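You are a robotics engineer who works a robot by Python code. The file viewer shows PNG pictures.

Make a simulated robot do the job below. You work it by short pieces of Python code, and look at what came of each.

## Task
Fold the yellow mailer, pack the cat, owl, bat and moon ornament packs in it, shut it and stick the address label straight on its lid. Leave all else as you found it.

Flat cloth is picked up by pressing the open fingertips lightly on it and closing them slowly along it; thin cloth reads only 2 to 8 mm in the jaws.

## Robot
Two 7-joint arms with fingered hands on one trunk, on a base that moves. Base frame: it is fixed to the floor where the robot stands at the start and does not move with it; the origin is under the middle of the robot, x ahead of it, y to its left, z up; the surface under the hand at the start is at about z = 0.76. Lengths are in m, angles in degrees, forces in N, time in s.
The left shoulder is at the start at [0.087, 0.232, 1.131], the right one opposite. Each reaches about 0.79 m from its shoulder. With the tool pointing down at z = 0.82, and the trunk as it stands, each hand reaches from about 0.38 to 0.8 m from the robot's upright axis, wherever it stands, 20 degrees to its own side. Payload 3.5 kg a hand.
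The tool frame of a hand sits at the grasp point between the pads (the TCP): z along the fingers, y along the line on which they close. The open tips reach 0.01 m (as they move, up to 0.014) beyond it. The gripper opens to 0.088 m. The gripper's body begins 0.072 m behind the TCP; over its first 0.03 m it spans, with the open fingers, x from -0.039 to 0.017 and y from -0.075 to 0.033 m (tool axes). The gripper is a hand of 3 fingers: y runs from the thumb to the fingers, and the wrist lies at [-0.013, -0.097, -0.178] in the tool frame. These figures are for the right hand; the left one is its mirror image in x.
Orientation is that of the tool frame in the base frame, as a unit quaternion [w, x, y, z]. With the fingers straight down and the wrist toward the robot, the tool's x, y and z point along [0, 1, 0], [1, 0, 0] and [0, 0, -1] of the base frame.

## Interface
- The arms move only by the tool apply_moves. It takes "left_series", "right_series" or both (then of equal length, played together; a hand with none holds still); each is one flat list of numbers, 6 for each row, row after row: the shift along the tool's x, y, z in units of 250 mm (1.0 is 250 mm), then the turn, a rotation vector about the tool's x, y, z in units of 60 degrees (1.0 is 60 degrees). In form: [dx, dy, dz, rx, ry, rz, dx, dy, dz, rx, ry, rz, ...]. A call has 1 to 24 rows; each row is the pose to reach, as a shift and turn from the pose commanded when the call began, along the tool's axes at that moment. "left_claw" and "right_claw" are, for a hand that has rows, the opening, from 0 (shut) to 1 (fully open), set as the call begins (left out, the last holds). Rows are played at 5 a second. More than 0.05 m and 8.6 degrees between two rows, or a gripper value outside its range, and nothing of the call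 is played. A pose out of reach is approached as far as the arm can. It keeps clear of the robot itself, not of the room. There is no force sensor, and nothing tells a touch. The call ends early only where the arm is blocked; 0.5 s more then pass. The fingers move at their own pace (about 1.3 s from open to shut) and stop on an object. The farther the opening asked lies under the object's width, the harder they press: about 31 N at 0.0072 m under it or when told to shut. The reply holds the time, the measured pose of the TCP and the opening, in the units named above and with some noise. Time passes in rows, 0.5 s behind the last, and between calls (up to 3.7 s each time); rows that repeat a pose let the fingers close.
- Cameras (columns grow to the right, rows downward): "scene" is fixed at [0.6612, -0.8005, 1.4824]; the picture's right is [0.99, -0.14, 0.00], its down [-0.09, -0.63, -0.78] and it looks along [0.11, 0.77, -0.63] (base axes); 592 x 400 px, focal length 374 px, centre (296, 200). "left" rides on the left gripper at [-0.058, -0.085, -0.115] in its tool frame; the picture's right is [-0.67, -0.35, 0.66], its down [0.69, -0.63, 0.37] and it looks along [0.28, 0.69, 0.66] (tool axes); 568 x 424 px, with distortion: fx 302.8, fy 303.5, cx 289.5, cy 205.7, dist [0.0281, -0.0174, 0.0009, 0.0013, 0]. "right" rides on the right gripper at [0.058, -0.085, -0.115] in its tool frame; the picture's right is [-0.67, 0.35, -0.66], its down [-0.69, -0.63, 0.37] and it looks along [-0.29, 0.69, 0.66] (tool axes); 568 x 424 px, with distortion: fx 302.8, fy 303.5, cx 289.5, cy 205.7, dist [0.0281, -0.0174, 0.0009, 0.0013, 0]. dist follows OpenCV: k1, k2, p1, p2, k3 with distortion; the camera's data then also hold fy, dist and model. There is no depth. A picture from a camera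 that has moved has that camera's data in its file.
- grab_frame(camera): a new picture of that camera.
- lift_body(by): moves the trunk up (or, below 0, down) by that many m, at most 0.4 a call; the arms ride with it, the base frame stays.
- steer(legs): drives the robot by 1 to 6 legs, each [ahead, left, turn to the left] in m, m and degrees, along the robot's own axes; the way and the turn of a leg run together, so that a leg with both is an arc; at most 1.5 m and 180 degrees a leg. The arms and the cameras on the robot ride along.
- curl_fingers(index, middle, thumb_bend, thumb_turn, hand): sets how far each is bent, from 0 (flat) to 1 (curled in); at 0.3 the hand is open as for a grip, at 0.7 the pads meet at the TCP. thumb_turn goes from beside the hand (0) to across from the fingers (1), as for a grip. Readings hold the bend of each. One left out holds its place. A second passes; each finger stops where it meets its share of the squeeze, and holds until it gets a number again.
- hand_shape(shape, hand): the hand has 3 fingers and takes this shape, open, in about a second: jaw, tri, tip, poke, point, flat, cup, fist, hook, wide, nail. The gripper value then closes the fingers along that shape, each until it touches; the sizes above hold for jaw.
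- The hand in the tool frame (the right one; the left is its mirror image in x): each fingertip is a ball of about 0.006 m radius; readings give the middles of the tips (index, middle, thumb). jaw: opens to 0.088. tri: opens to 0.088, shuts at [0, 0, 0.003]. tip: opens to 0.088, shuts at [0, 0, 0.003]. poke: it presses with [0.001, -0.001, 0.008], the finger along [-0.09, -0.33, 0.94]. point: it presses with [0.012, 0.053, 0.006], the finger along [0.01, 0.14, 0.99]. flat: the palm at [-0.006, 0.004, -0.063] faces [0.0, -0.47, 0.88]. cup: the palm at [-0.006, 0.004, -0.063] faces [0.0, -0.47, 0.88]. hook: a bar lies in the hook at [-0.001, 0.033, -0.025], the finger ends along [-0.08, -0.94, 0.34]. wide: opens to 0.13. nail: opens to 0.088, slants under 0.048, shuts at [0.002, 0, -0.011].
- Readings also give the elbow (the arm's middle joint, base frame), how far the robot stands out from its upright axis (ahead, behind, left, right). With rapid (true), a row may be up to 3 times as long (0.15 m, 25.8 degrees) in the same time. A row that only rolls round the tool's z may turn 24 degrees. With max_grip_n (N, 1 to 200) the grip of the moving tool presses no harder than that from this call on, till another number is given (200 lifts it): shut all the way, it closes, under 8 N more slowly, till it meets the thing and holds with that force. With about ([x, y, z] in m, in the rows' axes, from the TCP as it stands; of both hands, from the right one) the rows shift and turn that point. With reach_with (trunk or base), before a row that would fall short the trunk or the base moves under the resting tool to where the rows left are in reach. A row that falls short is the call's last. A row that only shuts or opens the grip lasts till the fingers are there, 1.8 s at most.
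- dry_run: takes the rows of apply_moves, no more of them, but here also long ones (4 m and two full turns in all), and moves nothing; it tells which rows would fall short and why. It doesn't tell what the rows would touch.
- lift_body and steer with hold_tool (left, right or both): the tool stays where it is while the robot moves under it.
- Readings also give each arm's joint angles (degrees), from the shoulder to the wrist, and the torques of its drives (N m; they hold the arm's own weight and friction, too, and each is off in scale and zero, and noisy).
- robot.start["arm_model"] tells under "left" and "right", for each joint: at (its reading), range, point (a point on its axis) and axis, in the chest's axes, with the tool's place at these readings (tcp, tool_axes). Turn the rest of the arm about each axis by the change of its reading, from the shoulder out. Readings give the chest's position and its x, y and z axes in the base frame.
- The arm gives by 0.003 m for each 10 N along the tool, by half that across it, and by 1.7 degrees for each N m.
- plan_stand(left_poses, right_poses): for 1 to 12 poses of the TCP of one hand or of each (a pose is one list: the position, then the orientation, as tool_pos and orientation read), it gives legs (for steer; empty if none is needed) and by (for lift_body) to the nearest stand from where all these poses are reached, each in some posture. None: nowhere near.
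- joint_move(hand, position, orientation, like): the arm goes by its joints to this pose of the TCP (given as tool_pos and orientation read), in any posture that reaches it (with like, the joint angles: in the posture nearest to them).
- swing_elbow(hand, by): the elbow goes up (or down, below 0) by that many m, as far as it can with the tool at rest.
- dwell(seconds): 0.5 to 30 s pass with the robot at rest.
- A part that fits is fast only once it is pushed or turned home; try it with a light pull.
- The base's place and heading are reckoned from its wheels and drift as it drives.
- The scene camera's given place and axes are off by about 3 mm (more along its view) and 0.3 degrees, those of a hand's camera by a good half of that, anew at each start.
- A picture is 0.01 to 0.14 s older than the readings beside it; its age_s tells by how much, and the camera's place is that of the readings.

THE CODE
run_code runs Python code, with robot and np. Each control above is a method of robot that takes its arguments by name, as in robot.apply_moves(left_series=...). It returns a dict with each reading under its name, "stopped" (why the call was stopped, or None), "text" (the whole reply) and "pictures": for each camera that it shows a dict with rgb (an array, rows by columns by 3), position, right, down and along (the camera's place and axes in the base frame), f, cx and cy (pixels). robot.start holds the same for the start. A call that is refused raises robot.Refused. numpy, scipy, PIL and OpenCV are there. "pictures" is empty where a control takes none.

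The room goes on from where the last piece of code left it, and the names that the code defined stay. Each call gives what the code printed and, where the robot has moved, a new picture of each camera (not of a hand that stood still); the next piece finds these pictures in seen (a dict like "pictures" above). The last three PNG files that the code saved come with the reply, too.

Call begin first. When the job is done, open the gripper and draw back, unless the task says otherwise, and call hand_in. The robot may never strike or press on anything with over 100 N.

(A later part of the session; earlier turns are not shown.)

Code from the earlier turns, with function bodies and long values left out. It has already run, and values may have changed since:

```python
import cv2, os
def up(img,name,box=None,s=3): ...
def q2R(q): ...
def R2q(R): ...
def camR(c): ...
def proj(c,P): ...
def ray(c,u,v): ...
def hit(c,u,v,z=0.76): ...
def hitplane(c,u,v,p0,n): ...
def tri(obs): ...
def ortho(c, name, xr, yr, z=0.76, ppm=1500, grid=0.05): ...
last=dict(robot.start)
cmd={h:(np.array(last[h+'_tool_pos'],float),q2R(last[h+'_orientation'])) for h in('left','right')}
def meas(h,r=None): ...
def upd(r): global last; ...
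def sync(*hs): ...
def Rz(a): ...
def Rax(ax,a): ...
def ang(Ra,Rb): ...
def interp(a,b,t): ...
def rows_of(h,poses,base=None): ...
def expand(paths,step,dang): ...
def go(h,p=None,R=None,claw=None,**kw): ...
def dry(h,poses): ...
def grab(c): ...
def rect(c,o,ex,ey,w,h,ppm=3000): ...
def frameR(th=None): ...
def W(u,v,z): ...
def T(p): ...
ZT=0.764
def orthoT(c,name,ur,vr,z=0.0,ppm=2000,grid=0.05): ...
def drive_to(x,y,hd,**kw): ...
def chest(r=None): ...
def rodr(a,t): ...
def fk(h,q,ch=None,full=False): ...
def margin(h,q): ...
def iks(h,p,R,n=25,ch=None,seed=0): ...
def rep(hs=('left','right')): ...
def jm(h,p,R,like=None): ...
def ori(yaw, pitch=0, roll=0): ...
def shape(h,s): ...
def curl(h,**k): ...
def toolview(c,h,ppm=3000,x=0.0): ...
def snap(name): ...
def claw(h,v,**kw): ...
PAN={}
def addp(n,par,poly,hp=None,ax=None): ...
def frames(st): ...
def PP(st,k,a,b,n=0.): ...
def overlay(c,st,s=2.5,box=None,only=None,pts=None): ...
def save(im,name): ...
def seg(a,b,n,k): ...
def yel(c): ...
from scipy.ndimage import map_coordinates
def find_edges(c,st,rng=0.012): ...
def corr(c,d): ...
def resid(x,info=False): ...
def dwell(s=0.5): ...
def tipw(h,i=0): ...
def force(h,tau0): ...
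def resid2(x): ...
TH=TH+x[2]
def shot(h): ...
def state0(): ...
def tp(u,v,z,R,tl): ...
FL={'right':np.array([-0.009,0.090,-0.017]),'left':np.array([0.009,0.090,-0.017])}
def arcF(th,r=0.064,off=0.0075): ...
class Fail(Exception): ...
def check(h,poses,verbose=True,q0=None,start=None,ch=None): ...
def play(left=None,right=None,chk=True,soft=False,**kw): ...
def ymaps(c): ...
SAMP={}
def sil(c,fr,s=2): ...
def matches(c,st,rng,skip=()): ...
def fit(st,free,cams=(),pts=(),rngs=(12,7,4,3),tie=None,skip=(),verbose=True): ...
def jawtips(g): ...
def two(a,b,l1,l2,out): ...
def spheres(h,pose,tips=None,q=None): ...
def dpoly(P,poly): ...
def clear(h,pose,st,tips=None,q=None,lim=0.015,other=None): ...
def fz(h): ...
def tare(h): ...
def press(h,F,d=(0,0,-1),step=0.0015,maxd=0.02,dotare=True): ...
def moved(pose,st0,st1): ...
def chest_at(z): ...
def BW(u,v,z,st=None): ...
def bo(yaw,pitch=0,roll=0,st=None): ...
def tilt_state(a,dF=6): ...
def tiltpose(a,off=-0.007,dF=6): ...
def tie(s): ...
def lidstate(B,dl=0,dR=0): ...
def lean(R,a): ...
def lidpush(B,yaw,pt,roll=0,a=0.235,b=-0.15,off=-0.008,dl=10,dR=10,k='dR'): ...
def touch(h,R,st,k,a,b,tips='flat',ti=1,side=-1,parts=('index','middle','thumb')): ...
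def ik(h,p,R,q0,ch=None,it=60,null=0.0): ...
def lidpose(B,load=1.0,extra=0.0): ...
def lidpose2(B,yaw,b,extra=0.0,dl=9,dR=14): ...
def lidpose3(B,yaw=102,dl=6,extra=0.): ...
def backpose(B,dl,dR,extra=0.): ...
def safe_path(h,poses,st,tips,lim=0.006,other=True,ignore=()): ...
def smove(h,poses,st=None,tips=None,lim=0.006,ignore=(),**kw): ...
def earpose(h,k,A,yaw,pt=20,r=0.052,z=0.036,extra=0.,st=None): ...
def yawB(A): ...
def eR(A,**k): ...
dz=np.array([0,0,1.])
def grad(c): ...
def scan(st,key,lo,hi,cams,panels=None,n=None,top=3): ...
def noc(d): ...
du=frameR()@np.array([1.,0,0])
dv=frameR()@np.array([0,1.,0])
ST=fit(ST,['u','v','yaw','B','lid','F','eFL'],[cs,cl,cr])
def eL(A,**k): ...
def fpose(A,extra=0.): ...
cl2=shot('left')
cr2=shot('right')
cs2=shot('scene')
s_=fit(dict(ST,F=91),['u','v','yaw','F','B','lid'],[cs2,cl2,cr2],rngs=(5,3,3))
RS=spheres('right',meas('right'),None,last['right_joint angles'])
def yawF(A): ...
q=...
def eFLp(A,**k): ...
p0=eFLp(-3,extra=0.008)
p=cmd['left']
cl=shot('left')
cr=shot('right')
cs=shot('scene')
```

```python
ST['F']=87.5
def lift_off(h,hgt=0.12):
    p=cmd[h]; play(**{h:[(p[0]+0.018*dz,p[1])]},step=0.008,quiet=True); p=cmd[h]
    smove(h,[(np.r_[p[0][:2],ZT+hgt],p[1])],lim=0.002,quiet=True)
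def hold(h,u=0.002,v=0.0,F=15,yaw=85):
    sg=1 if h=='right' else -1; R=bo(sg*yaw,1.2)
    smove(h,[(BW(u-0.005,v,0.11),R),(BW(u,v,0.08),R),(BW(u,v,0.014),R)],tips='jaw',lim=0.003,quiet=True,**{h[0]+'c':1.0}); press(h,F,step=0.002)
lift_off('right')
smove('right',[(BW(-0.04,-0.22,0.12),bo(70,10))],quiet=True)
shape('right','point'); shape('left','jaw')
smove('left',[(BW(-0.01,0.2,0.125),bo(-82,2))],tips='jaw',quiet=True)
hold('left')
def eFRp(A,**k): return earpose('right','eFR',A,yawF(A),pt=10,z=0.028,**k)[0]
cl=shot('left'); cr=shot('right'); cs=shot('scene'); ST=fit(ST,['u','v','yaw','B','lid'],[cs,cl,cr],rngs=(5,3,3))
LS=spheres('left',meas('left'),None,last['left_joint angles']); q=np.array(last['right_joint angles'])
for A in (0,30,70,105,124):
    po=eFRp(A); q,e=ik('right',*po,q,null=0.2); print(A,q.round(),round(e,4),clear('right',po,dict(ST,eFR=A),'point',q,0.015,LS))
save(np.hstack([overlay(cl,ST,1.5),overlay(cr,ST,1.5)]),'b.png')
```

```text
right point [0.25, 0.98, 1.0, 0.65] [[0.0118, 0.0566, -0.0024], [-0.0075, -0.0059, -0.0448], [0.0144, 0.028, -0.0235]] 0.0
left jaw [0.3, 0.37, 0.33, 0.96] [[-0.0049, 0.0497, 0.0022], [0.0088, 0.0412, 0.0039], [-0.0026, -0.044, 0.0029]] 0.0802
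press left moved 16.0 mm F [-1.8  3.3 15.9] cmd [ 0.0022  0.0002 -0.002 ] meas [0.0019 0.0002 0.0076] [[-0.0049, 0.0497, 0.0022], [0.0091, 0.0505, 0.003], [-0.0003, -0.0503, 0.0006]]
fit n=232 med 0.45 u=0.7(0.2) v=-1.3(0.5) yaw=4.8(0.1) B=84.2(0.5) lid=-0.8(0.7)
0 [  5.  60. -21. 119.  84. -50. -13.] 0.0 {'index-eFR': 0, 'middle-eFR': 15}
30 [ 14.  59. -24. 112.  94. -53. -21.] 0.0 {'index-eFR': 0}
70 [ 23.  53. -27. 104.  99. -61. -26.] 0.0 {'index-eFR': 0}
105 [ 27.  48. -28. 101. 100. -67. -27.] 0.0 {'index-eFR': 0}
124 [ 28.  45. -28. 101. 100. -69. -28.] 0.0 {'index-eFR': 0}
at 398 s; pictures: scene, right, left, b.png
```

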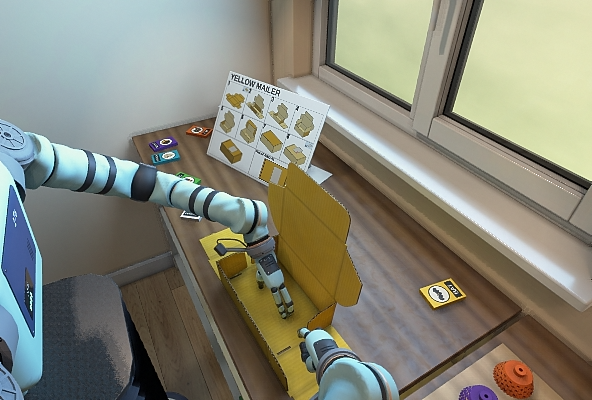

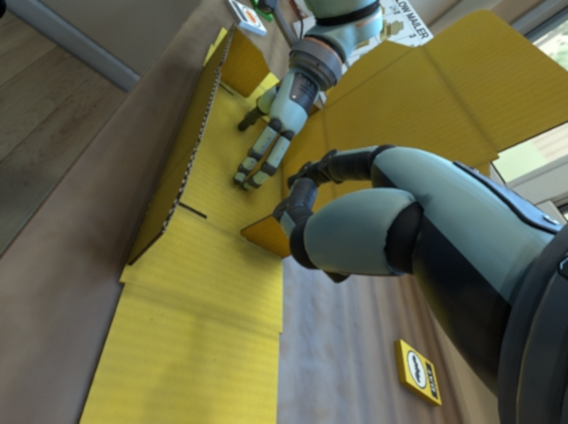

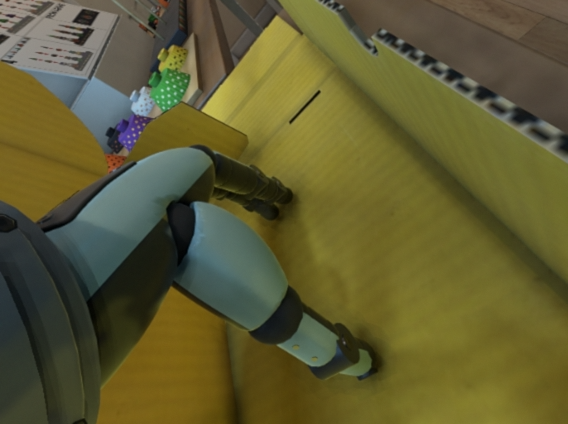

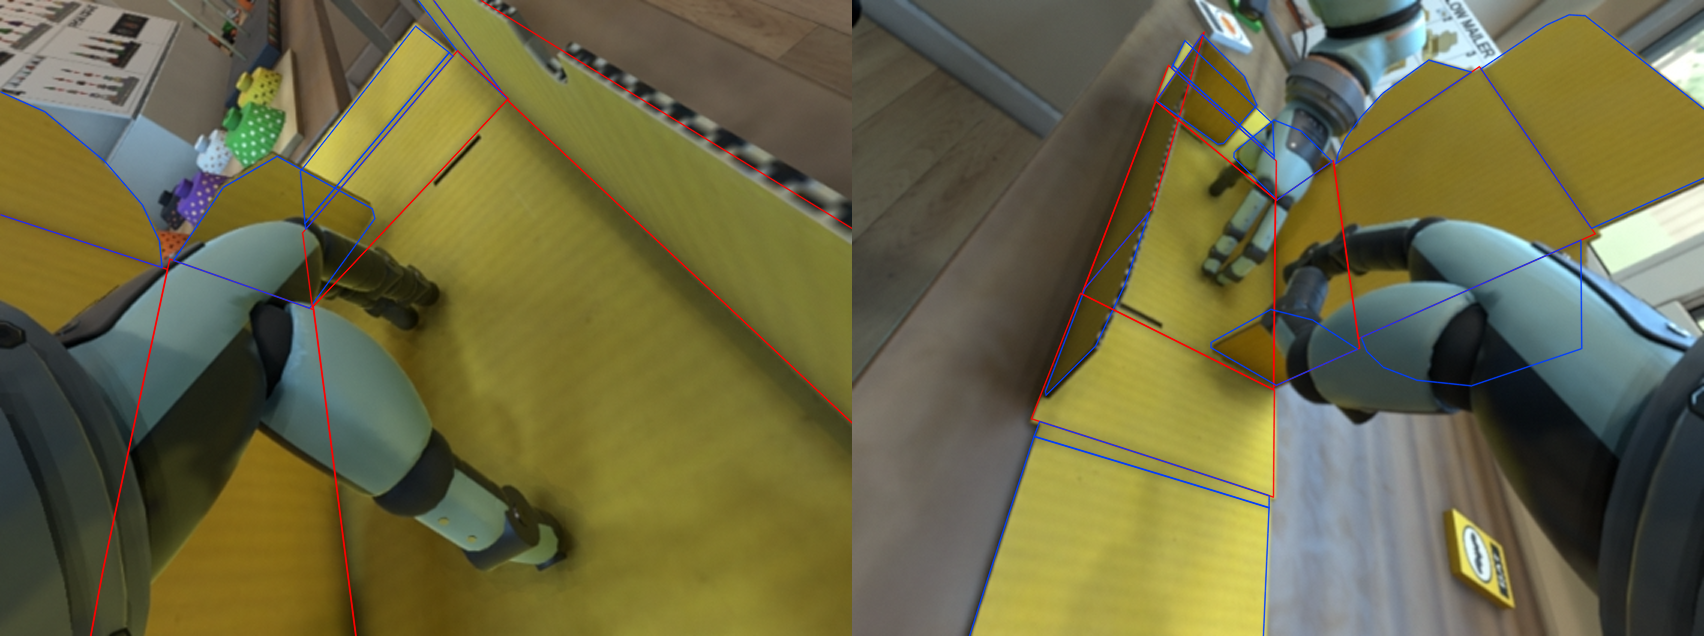

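```python
p0=eFRp(0,extra=0.009)
smove('right',[(p0[0]+0.07*dz-0.03*dv,bo(58,10)),p0],tips='point',lim=0.003,step=0.02)
play(right=[eFRp(A) for A in list(range(0,121,5))+[123]],step=0.008); dwell(1)
play(right=[eFRp(A) for A in (115,105,95,85,73)],step=0.008)
p=cmd['right']; play(right=[(p[0]-0.05*dv+0.07*dz+0.03*du,bo(75,0))])
cl=shot('left'); cr=shot('right'); cs=shot('scene'); ST['eFR']=scan(ST,'eFR',65,115,[cs,cl,cr]); ST['eBR']=scan(ST,'eBR',65,115,[cs,cl,cr]); scan(ST,'F',80,100,[cs],['F'])
save(np.hstack([overlay(cl,ST,1.5),overlay(cr,ST,1.5)]),'b.png')
```

```text
right T [-0.1016 -0.2263  0.0156] err mm [-1.  -0.2 -1.5] ang 0.2 gap 0.0 J [1, 57, -16, 121, 84, -53, -15]
  right T [-0.0229 -0.1522  0.0191] err mm [ 0.3 -2.1 -0.9] ang 0.3 gap 0.0001 J [28, 47, -30, 102, 100, -67, -28]
  right T [-0.0253 -0.1948  0.0191] err mm [ 1.  -1.2 -0.9] ang 0.3 gap 0.0806 J [22, 52, -25, 104, 100, -62, -27]
  right T [ 0.0031 -0.2467  0.0889] err mm [-0.6 -3.2 -1.1] ang 0.4 gap 0.0806 J [38, 61, -29, 97, 120, -83, -29]
scan eFR [(88.5, 16.2), (65.0, 8.1), (109.5, 6.9)]
scan eBR [(85.5, 19.2), (70.0, 8.7), (98.5, 7.5)]
scan F [(88.5, 24.1), (80.5, 15.9)]
at 416 s; pictures: scene, right, b.png
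```

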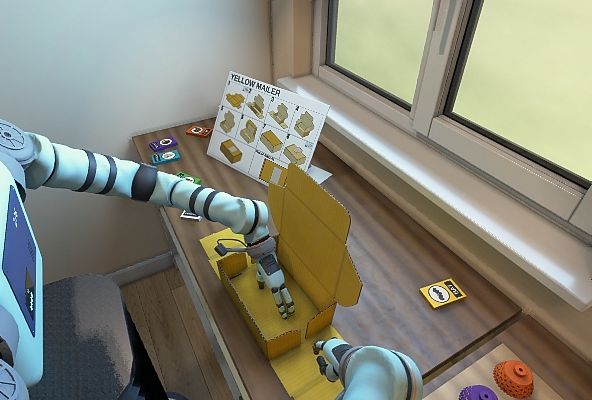

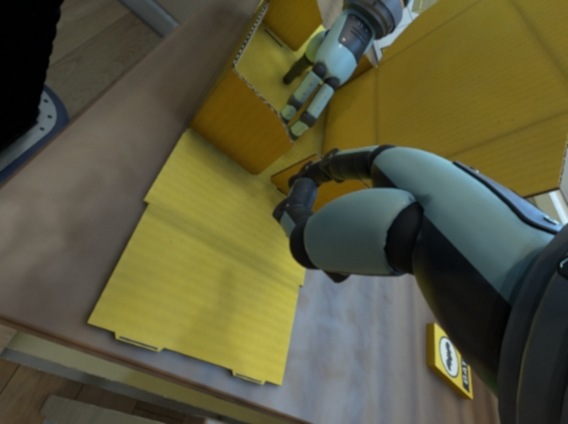

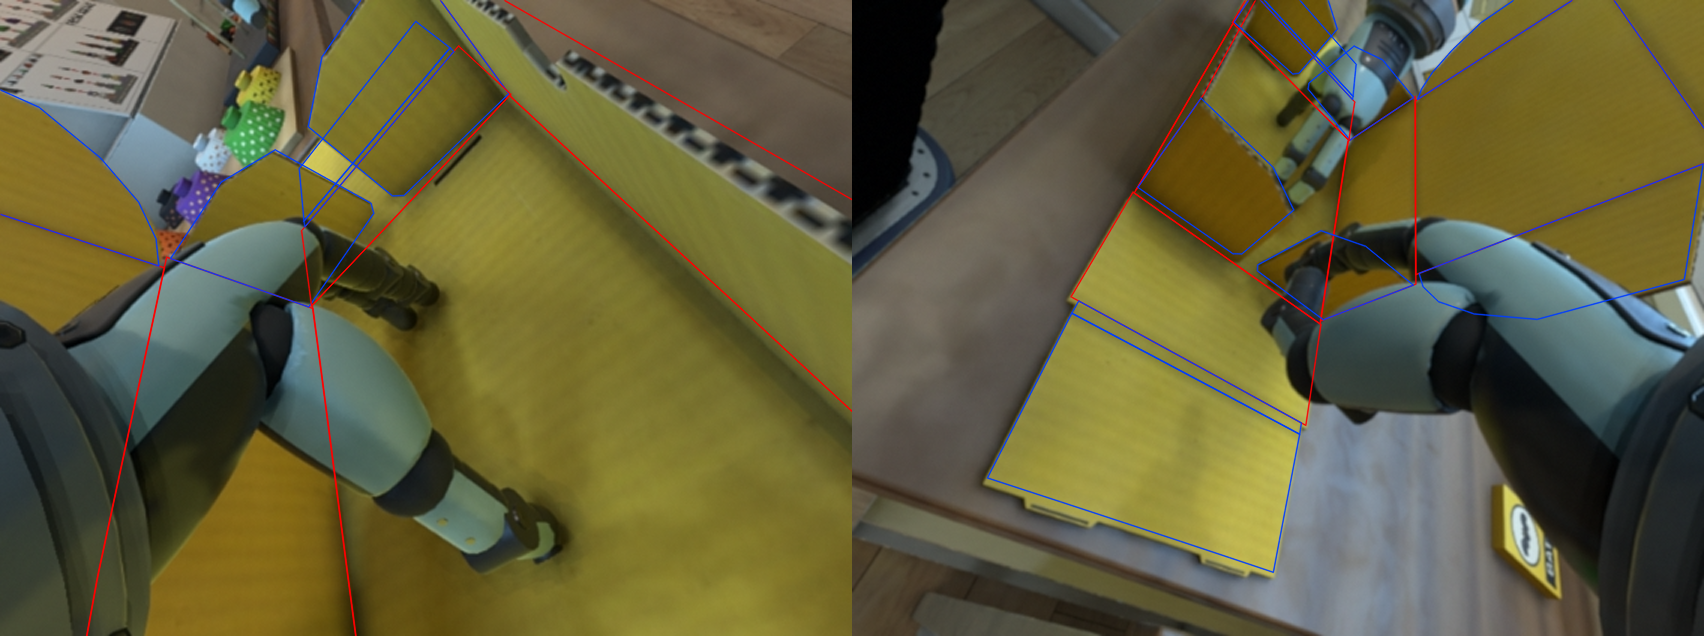

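```python
ST['F']=90
lift_off('left')
smove('left',[(BW(-0.03,0.2,0.14),bo(-65,5))],tips='jaw',quiet=True)
shape('right','jaw')
smove('right',[(BW(-0.03,-0.2,0.15),bo(55,0))],tips='jaw',quiet=True)
r=upd(robot.steer(legs=[[-0.075,-0.035,0]],hold_tool='both')); print(r['stopped'],r['robot x, y, heading'],T(np.array(r['chest position']))); rep(); sync()
cl=shot('left'); cr=shot('right'); cs=shot('scene')
sa=fit(ST,['u','v','yaw','F','B','lid'],[cl,cr],rngs=(7,4,3)); sb=fit(ST,['u','v','yaw','F','B','lid'],[cs],rngs=(7,4,3))
save(np.hstack([overlay(cl,sa,1.5),overlay(cr,sa,1.5)]),'b.png')
```

```text
right jaw [0.31, 0.34, 0.33, 0.96] [[0.0046, 0.0484, 0.0026], [-0.0096, 0.0458, 0.0041], [0.0014, -0.0433, 0.0038]] 0.0825
None [0.1787, -0.5045, 19.9] [-0.53159183 -0.02961953  0.38      ]
  left T [-0.047   0.1942  0.1431] err mm [-0.8 -1.3  3.1] ang 0.3 gap 0.0878 J [42, 64, -30, 105, 108, -70, -6]
  right T [-0.0127 -0.2073  0.1507] err mm [-0.3 -4.2  0.7] ang 0.2 gap 0.0814 J [53, 55, -36, 98, 103, -79, 5]
fit n=146 med 0.80 u=0.4(0.1) v=-4.4(0.3) yaw=4.7(0.0) F=81.4(0.4) B=82.0(0.9) lid=2.4(1.3)
fit n=156 med 0.30 u=-0.1(0.4) v=0.2(0.8) yaw=4.8(0.1) F=76.9(0.6) B=82.0(0.8) lid=1.9(1.1)
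at 428 s; pictures: scene, right, left, b.png
```

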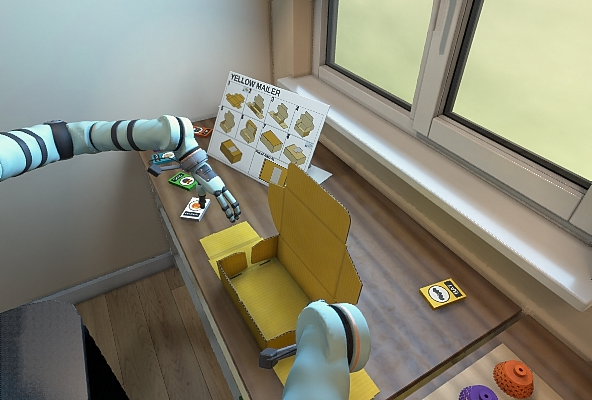

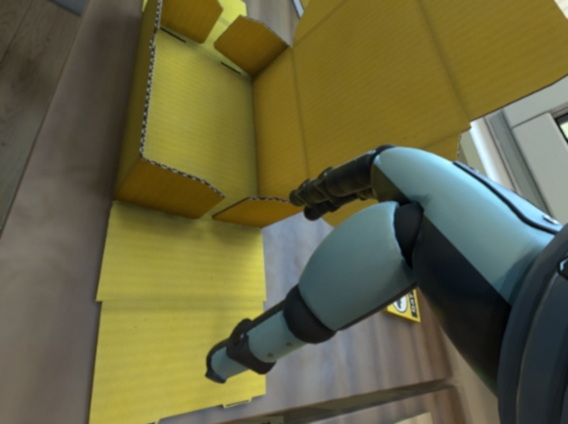

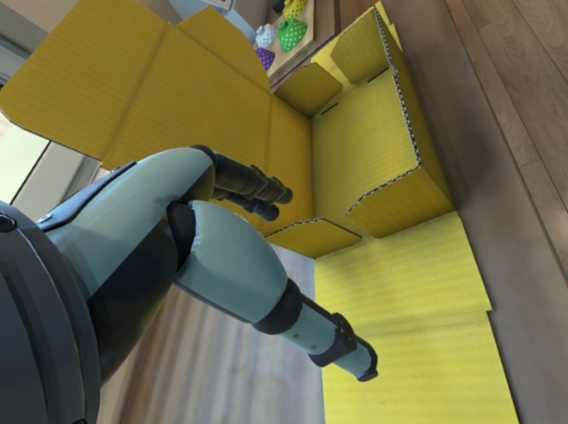

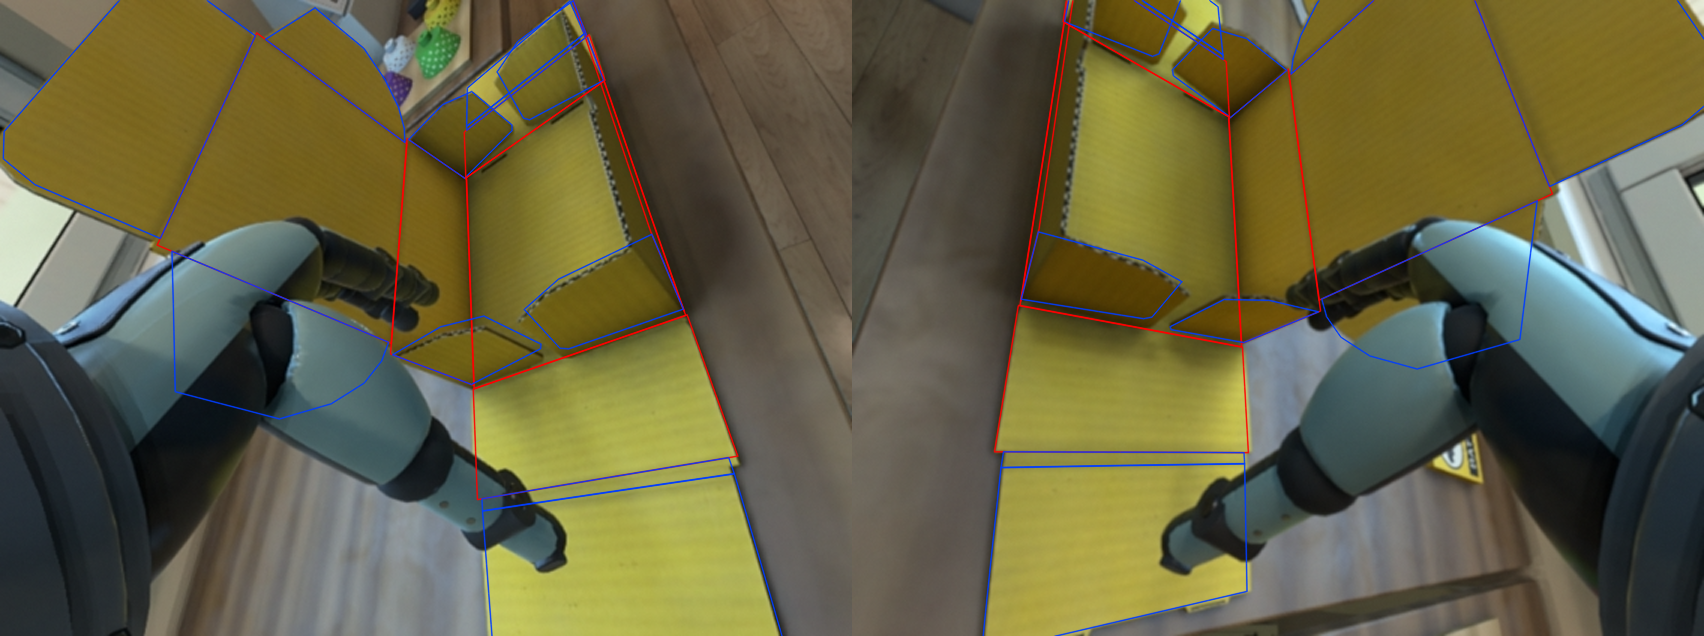

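```python
def visible(c,fr,P,own):
    o=np.asarray(c['position']); vis=np.ones(len(P),bool)
    for k,pn in PAN.items():
        if k==own: continue
        R,t=fr[k]; a=(o-t)@R; B_=(P-t)@R; den=a[2]-B_[:,2]; den[np.abs(den)<1e-9]=1e-9; s=a[2]/den
        X=a+(B_-a)*s[:,None]; X[:,2]=0; L=np.linalg.norm(P-o,axis=1)
        vis&=~((s>0)&((1-s)*L>0.004)&(dpoly(X,pn['poly'])<=0))
    return vis
def grad2(c):
    if '_G2' not in c:
        a=np.asarray(c['rgb']).astype(np.float32); L=cv2.GaussianBlur(np.log(a[...,:2].mean(2)+15),(0,0),0.9); Y=cv2.GaussianBlur(ymaps(c)[0],(0,0),0.7)
        c['_G2']=(L,Y)
    return c['_G2']
def matches2(c,st,rng,skip=()):
    L,Y=grad2(c); rob=ymaps(c)[1]; fr=frames(st); H,Wd=L.shape; out=[]
    for k,(A,D) in SAMP.items():
        if k in skip: continue
        R,t=fr[k]; P=A@R.T+t; uv=proj(c,P); tt=proj(c,P+0.002*D@R.T)-uv; vis=visible(c,fr,P,k); dist=np.linalg.norm(P-c['position'],axis=1)
        for i in range(len(A)):
            p=uv[i]
            if not vis[i] or not(6<p[0]<Wd-7 and 6<p[1]<H-7) or np.linalg.norm(tt[i])<0.1: continue
            if rob[int(p[1]),int(p[0])]: continue
            tg=tt[i]/np.linalg.norm(tt[i]); n=np.array([-tg[1],tg[0]]); pp=c['f']/dist[i]/1000; rr=max(2.5,rng*pp)
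            ds=np.arange(-rr-1,rr+1.01,0.5); q=p+ds[:,None,None]*n+np.linspace(-3,3,7)[None,:,None]*max(1,pp)*tg
            l=map_coordinates(L,[q[...,1],q[...,0]],order=1,mode='nearest').mean(1); y=map_coordinates(Y,[q[...,1],q[...,0]],order=1,mode='nearest').mean(1)
            g=np.hypot(np.gradient(l),1.5*np.gradient(y))*np.exp(-0.5*(ds/rr)**2); j=int(np.argmax(g))
            if g[j]<0.022 or j in(0,len(ds)-1): continue
            w=np.where(np.abs(ds-ds[j])<=max(1.5,3*pp),g**2,0); out.append((k,A[i],n/max(1,pp),p+n*(w@ds)/w.sum()))
    return out
_m1=matches
def fit2(st,free,cams,rngs=(8,5,3,3),**kw):
    global matches
    matches=matches2
    try: return fit(st,free,cams,rngs=rngs,**kw)
    finally: matches=_m1
fr_=['u','v','yaw','F','B','lid','eFL','eFR','eBL','eBR','dR']
sa=fit2(dict(ST,v=-0.004,F=90),fr_,[cl,cr]); sb=fit2(dict(ST,v=0,F=90),fr_,[cs])
save(np.hstack([overlay(cl,sa,1.5),overlay(cr,sa,1.5)]),'b.png')
```

```text
fit n=647 med 0.69 u=0.7(0.1) v=-4.0(0.2) yaw=4.6(0.0) F=88.9(0.1) B=83.0(0.3) lid=0.9(0.4) eFL=84.3(0.6) eFR=85.2(0.4) eBL=84.8(0.4) eBR=86.5(0.4) dR=9.9(1.0)
fit n=381 med 0.56 u=3.4(0.5) v=-3.3(0.6) yaw=5.3(0.1) F=85.3(0.5) B=85.2(0.7) lid=-1.8(0.9) eFL=86.3(1.7) eFR=89.5(1.6) eBL=82.9(1.4) eBR=85.5(50.0) dR=11.4(0.9)
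at 428 s; pictures: b.png
```

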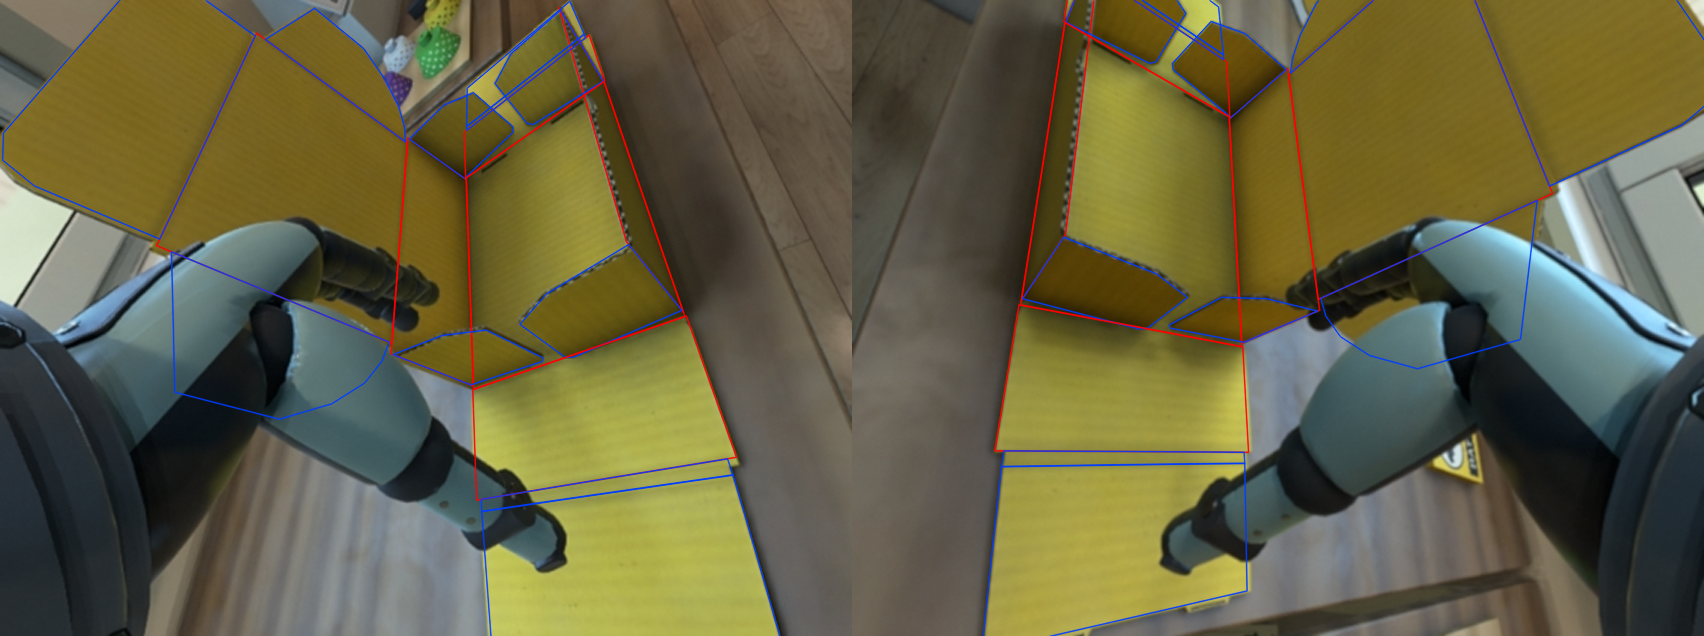

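```python
ST=dict(sa)
R=bo(0); g=(BW(-0.078,-0.03,0.045),R)
smove('right',[(BW(-0.06,-0.1,0.14),bo(20)),(g[0]+0.08*dz,R)],tips='jaw',rc=0.45,quiet=True)
smove('right',[g],tips=jawtips(0.04),step=0.015)
tgt=dict(ST,u=-0.07,v=-0.043); g2=moved(g,ST,tgt); check('right',[g2])
claw('right',0.0,max_grip_n=10); dwell(0.5); print(last['right_finger_gap'],last['right_fingertips'])
play(right=[(g2[0]-0.002*du,g2[1])],step=0.006)
claw('right',0.45); dwell(0.5)
p=cmd['right']; play(right=[(p[0]+0.08*dz+0.01*du,p[1])],step=0.02,quiet=True)
ST=dict(tgt)
smove('right',[(BW(-0.02,-0.21,0.15),bo(55))],tips='jaw',quiet=True,rc=1.0)
smove('left',[(BW(-0.02,0.2,0.15),bo(-60,0))],tips='jaw',quiet=True)
cl=shot('left'); cr=shot('right'); cs=shot('scene')
s_=fit(ST,['u','v','yaw'],[cl,cr,cs]); ST=fit2(s_,fr_,[cl,cr])
save(np.hstack([overlay(cl,ST,1.5),overlay(cr,ST,1.5)]),'b.png')
```

```text
right T [-0.0754 -0.0401  0.044 ] err mm [-0.8  0.1 -1. ] ang 0.3 gap 0.04 J [57, 28, -64, 106, 53, -106, 109]
check right min margin 21 at [  46.   33.  -62.  123.   52. -117.  115.] max err 0.0000 end [  46.   33.  -62.  123.   52. -117.  115.]
0.0 [[0.0052, 0.0021, 0.0029], [-0.009, 0.004, 0.002], [0.0003, -0.0072, 0.0022]]
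  right T [-0.1465 -0.079   0.0453] err mm [0.8 0.2 0.3] ang 0.2 gap 0.0 J [48, 34, -65, 124, 53, -117, 118]
fit n=115 med 1.39 u=-72.3(0.3) v=-34.9(0.6) yaw=7.3(0.2)
fit n=497 med 0.91 u=-72.8(0.2) v=-32.1(0.2) yaw=8.7(0.1) F=85.6(0.3) B=77.6(0.4) lid=1.7(0.6) eFL=87.8(0.7) eFR=84.8(0.5) eBL=85.6(0.7) eBR=87.6(0.4) dR=-58.9(1.8)
at 448 s; pictures: scene, right, left, b.png
```

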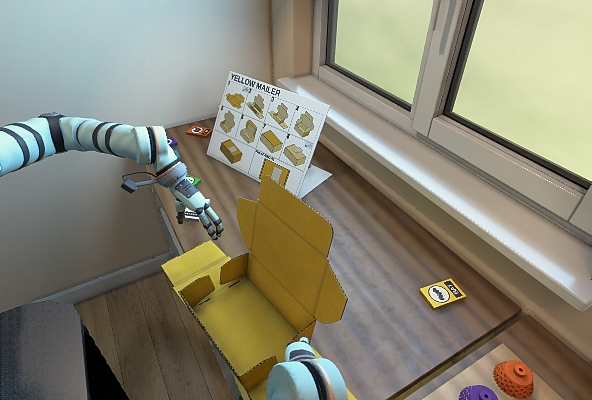

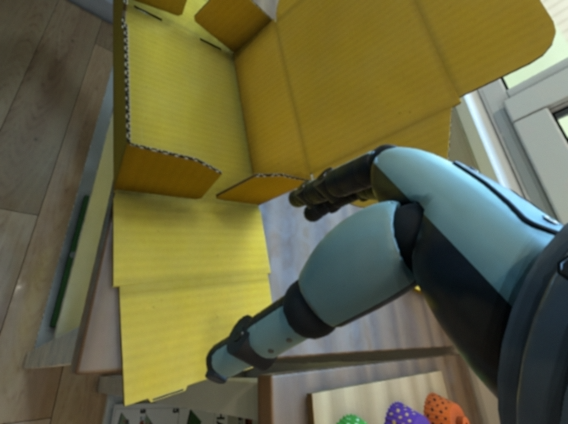

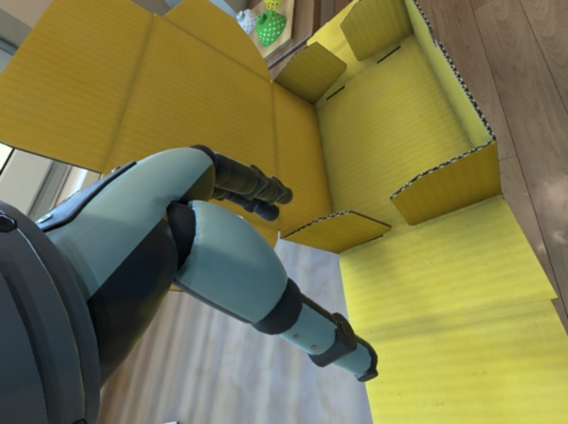

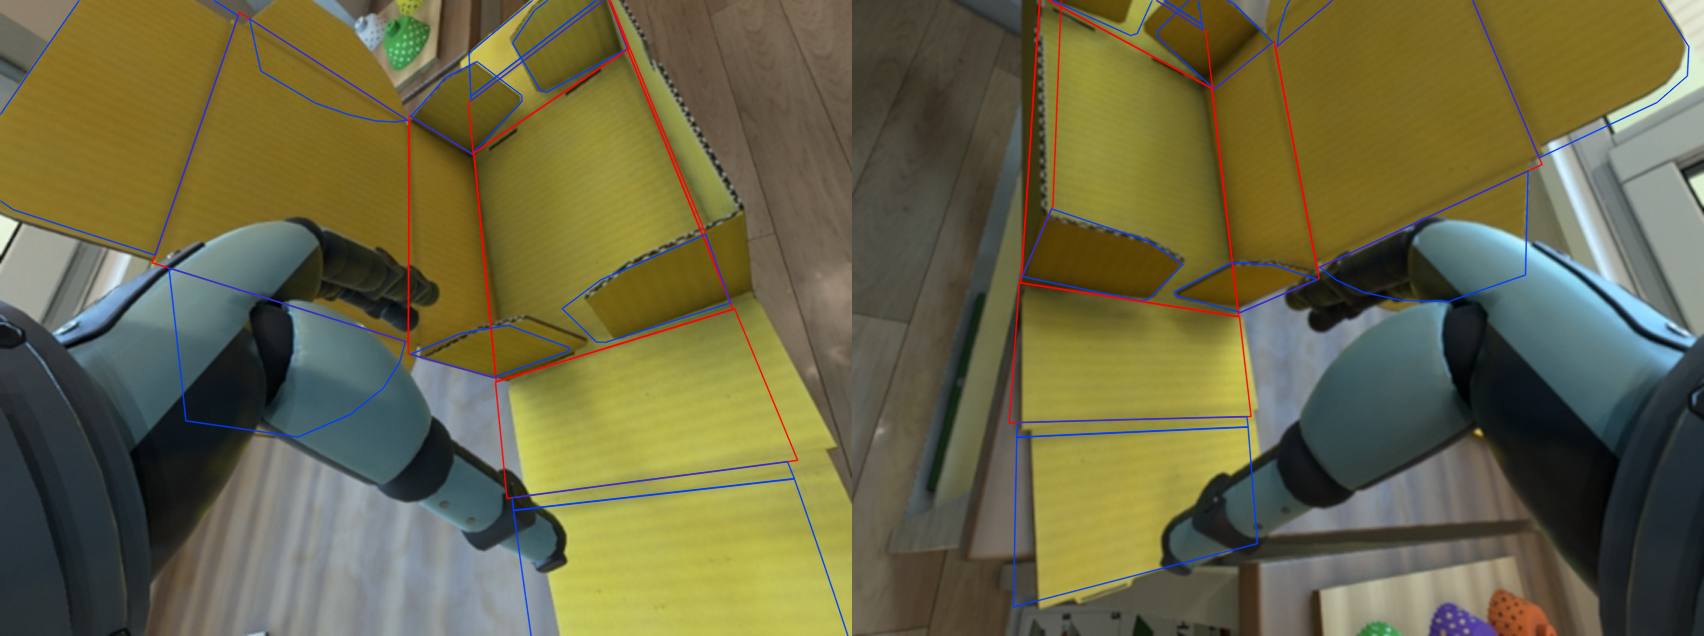

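```python
s_=fit(dict(ST,dR=10,B=82,lid=0),['u','v','yaw'],pts=[(cl,'base',(-.076,.119),(752/1.5,295/1.5)),(cl,'SL',(-.0768,.1975),(835/1.5,448/1.5)),(cr,'SR',(-.0768,-.1975),(169/1.5,430/1.5)),(cr,'iR',(-.0698,-.279),(188/1.5,608/1.5))])
ST=fit2(s_,fr_,[cl,cr,cs])
save(np.hstack([overlay(cl,ST,1.5),overlay(cr,ST,1.5)]),'b.png')
a=orthoT(cr,None,(-0.22,0.1),(-0.4,-0.1),z=-0.002,ppm=2000,grid=0.02); b=orthoT(cs,None,(-0.22,0.1),(0.0,0.35),z=-0.002,ppm=2000,grid=0.02); save(np.hstack([b,a]),'a.png')
for k,ab in(('iR',(-.07,-.279)),('iR',(.07,-.279)),('iL',(-.07,.279)),('base',(-.076,.119)),('base',(-.076,-.119))): print(k,ab,T(PP(ST,k,*ab)).round(3))
```

```text
fit n=8 med 1.36 u=-77.2(0.3) v=-32.4(0.4) yaw=11.8(0.1)
fit n=1172 med 0.73 u=-77.9(0.1) v=-32.1(0.2) yaw=11.8(0.0) F=83.2(0.1) B=77.2(0.2) lid=1.1(0.4) eFL=86.2(0.5) eFR=84.8(0.4) eBL=86.5(0.4) eBR=85.1(0.4) dR=9.4(0.7)
iR (-0.07, -0.279) [-0.09  -0.319 -0.001]
iR (0.07, -0.279) [ 0.048 -0.291 -0.001]
iL (-0.07, 0.279) [-0.203  0.227 -0.001]
base (-0.076, 0.119) [-0.177  0.069 -0.001]
base (-0.076, -0.119) [-0.128 -0.164 -0.001]
at 448 s; pictures: b.png, a.png
```

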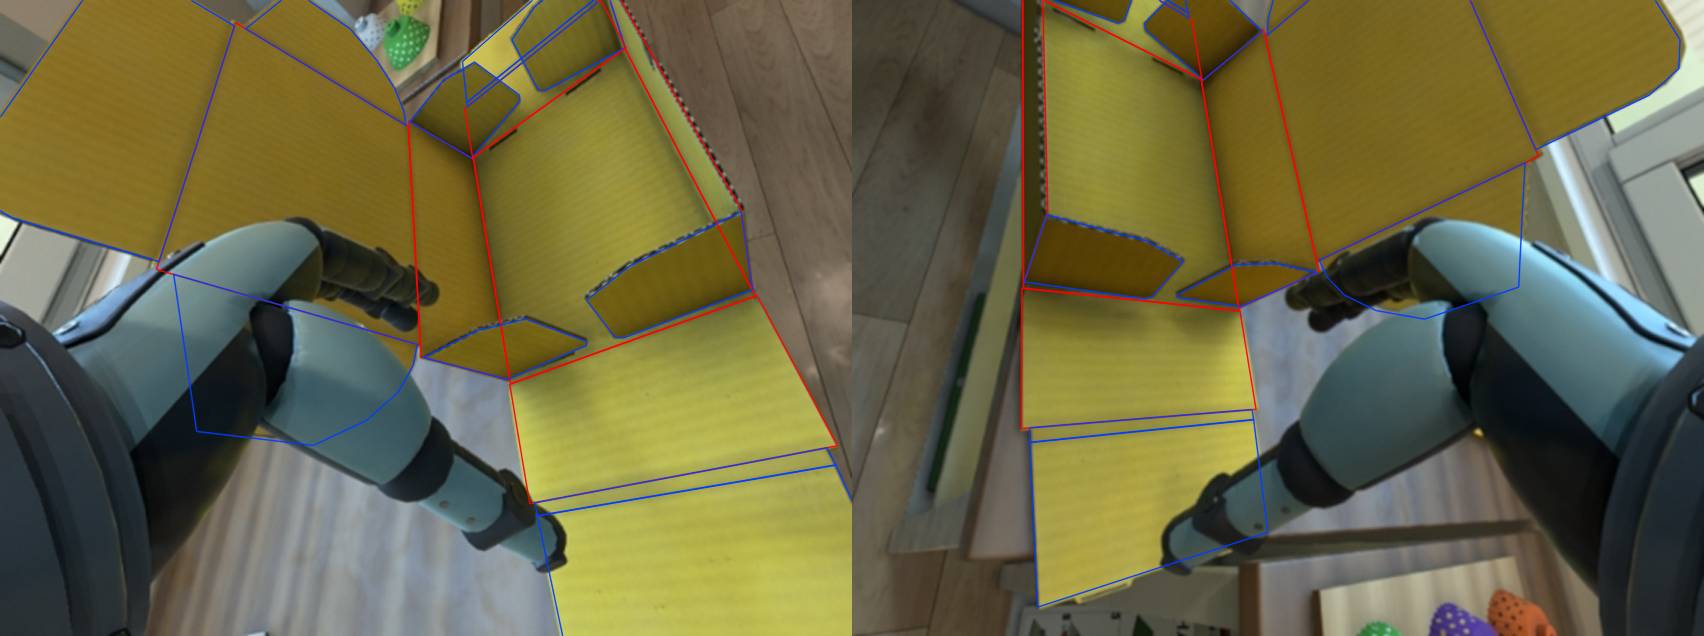

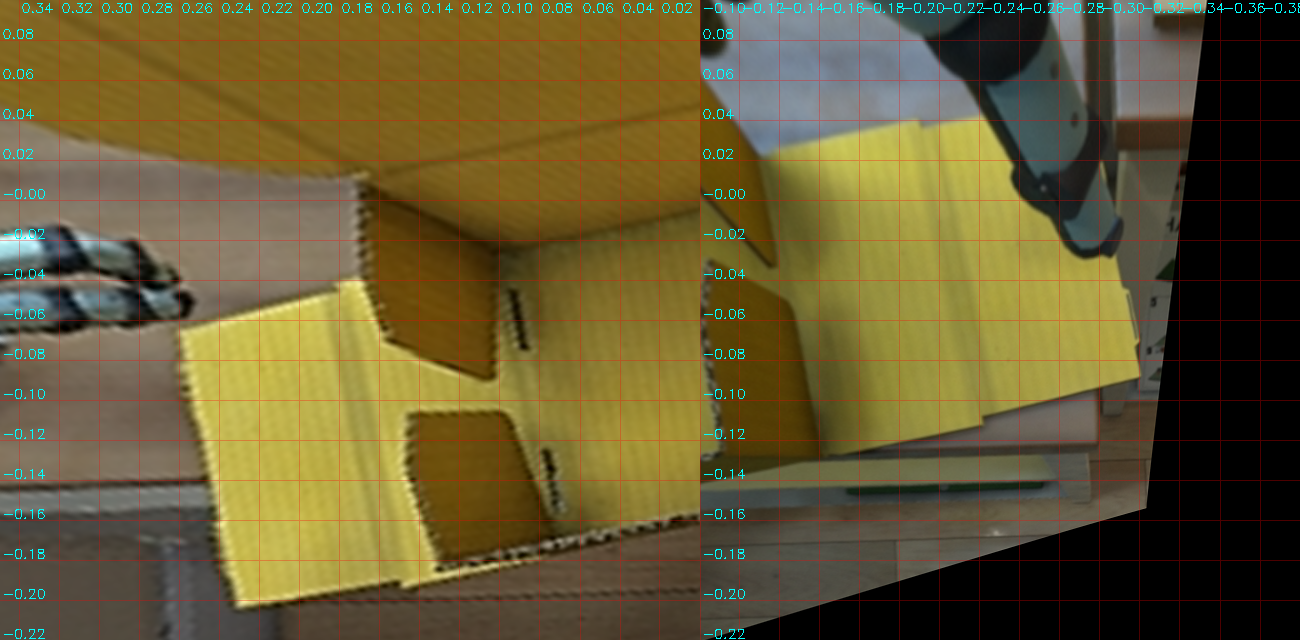

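```python
def hold(h,u=0.002,v=0.0,F=15,yaw=85,op=1.0,pt=1.2):
    sg=1 if h=='right' else -1; R=bo(sg*yaw,pt)
    smove(h,[(BW(u-0.008,v,0.115),R),(BW(u,v,0.08),R),(BW(u,v,0.014),R)],tips=jawtips(0.088*op),lim=0.003,quiet=True,**{h[0]+'c':op}); press(h,F,step=0.002)
po=(BW(0.012,0.047,0.006),bo(-85,1)); q,e=ik('left',*po,last['left_joint angles'],null=0.2)
for i_ in (45,90,135): print(q.round(),noc(clear('left',po,dict(ST,SR=90,pR=i_/2,iR=i_/2),jawtips(0.06),q,0.03)))
hold('left',0.012,0.047,18,op=0.68)
shape('right','flat')
LS=spheres('left',meas('left'),None,last['left_joint angles'])
def sideA(h,S,yaw,pt,a=-0.05,b=0.268,extra=0.,d=None):
    n='L' if h=='left' else 'R'; sg=1 if h=='left' else -1; d=np.interp(S,[0,30],[0,7]) if d is None else d
    s=dict(ST); s.update({'S'+n:S,'p'+n:d,'i'+n:d}); po,nd,who,at=touch(h,bo(-sg*yaw,pt),s,'i'+n,a,sg*b); nn=frames(s)['i'+n][0][:,2]
    return (po[0]-nn*extra,po[1]),s,nd,who,at
q=np.array(last['right_joint angles'])
def schA(S): return dict(yaw=np.interp(S,[0,30],[78,88]),pt=np.interp(S,[0,40,90],[22,25,15]),a=np.interp(S,[8,40],[-0.052,-0.015]),b=np.interp(S,[4,20],[0.2705,0.252]))
for S in (0,4,8,15,30,50,70,88):
    po,s,nd,who,at=sideA('right',S,**schA(S)); q,e=ik('right',*po,q,null=0.2)
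    print(S,T(po[0]+po[1]@FL['right']).round(3),round(nd*1000),who,q.round(),round(e,4),{k:v for k,v in clear('right',po,s,'flat',q,0.012,LS).items() if 'table' not in k})
```

```text
[ 47.  36. -49.  94.  84. -66.  -6.] {'cam-eFL': 25, 'wrist-eBL': 26, 'palm-eBL': 29, 'thumb-SL': 30}
[ 47.  36. -49.  94.  84. -66.  -6.] {'cam-eFL': 25, 'wrist-eBL': 26, 'palm-eBL': 29, 'thumb-SL': 30}
[ 47.  36. -49.  94.  84. -66.  -6.] {'cam-eFL': 25, 'wrist-eBL': 26, 'palm-eBL': 29, 'thumb-SL': 30}
press left moved 16.0 mm F [ 2.1 -1.4 22.3] cmd [-0.0758  0.0164 -0.002 ] meas [-0.075   0.0121  0.0091] [[-0.0053, 0.0358, 0.0026], [0.0089, 0.0352, 0.003], [-0.0002, -0.0383, 0.0022]]
right flat [0.04, 0.03, 0.32, 0.16] [[0.009, 0.0776, -0.0175], [-0.0087, 0.0859, -0.0124], [0.0413, 0.0429, -0.0371]] 0.0807
0 [-0.074 -0.307 -0.011] 10 middle [  41.   33.   14.   29.  119. -127.  -74.] 0.0 {'middle-iR': 0, 'index-iR': 2}
4 [-0.074 -0.308  0.003] 9 middle [  41.   33.   15.   32.  121. -131.  -70.] 0.0 {'middle-iR': 0, 'index-iR': 2}
8 [-0.075 -0.302  0.016] 8 middle [  39.   34.    9.   37.  128. -131.  -67.] 0.0 {'middle-iR': 0, 'index-iR': 1}
15 [-0.069 -0.289  0.034] 8 index [  41.   35.    5.   39.  133. -132.  -64.] 0.0 {'index-iR': 0, 'middle-iR': 1}
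30 [-0.057 -0.264  0.07 ] 7 middle [  46.   36.   -2.   38.  140. -135.  -59.] 0.0 {'middle-iR': 0, 'index-iR': 9}
50 [-0.052 -0.231  0.104] 7 middle [  43.   39.   -9.   54.  144. -127.  -52.] 0.0 {'middle-iR': 0, 'index-iR': 11}
70 [-0.06  -0.191  0.126] 7 middle [  41.   42.  -14.   70.  141. -117.  -46.] 0.0 {'middle-iR': 0, 'index-iR': 11}
88 [-0.068 -0.151  0.132] 7 middle [  41.   42.  -19.   79.  135. -109.  -41.] 0.0 {'middle-iR': 0, 'index-iR': 10}
at 457 s; pictures: scene, left
```

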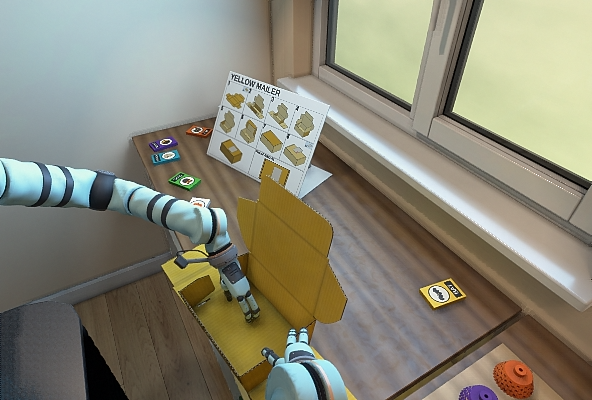

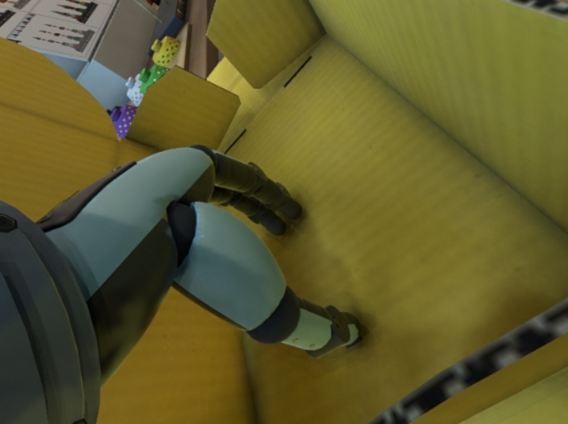

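```python
def schA(S): return dict(yaw=np.interp(S,[0,40],[70,85]),pt=np.interp(S,[0,40,90],[20,22,15]),a=np.interp(S,[8,40],[-0.052,-0.015]),b=np.interp(S,[4,20],[0.2715,0.252]))
def pA(S,**k): return sideA('right',S,**schA(S),**k)[0]
p0=pA(0,extra=0.005); bv=Rz(TH+ST['yaw'])@np.array([0,1.,0]); bu=Rz(TH+ST['yaw'])@np.array([1.,0,0])
print(T(p0[0]+p0[1]@FL['right']))
smove('right',[(p0[0]+0.10*dz+0.0*bv,p0[1]),(p0[0]+0.04*dz-0.024*bv,p0[1]),(p0[0]-0.024*bv,p0[1])],tips='flat',ignore=('table',),step=0.025)
play(right=[p0],step=0.008)
cr=shot('right'); save(overlay(cr,ST,1.5),'b.png')
play(right=[pA(S) for S in (0,2,4,6,8,12,16,20,25,30,35,40,45)],step=0.008)
cl=shot('left'); cr=shot('right'); cs=shot('scene'); s1=sideA('right',45,**schA(45))[1]
save(np.hstack([overlay(cl,s1,1.5),overlay(cr,s1,1.5)]),'a.png'); print(fz('left').round(1))
```

```text
[-0.0734504  -0.3084518  -0.01615009]
  right T [-0.0895 -0.4082 -0.0644] err mm [-0.7  0.5 -1.5] ang 0.3 gap 0.0807 J [32, 46, -18, 41, 143, -103, -81]
  right T [-0.0947 -0.3831 -0.0642] err mm [-1.1  2.  -1.3] ang 0.2 gap 0.0807 J [29, 46, -18, 50, 141, -97, -78]
  right T [-0.0488 -0.3172  0.0479] err mm [ 0.9  1.1 -0.4] ang 0.2 gap 0.0807 J [42, 48, -24, 58, 149, -111, -61]
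[ 0.8  0.6 22.5]
at 466 s; pictures: scene, right, b.png, a.png
```

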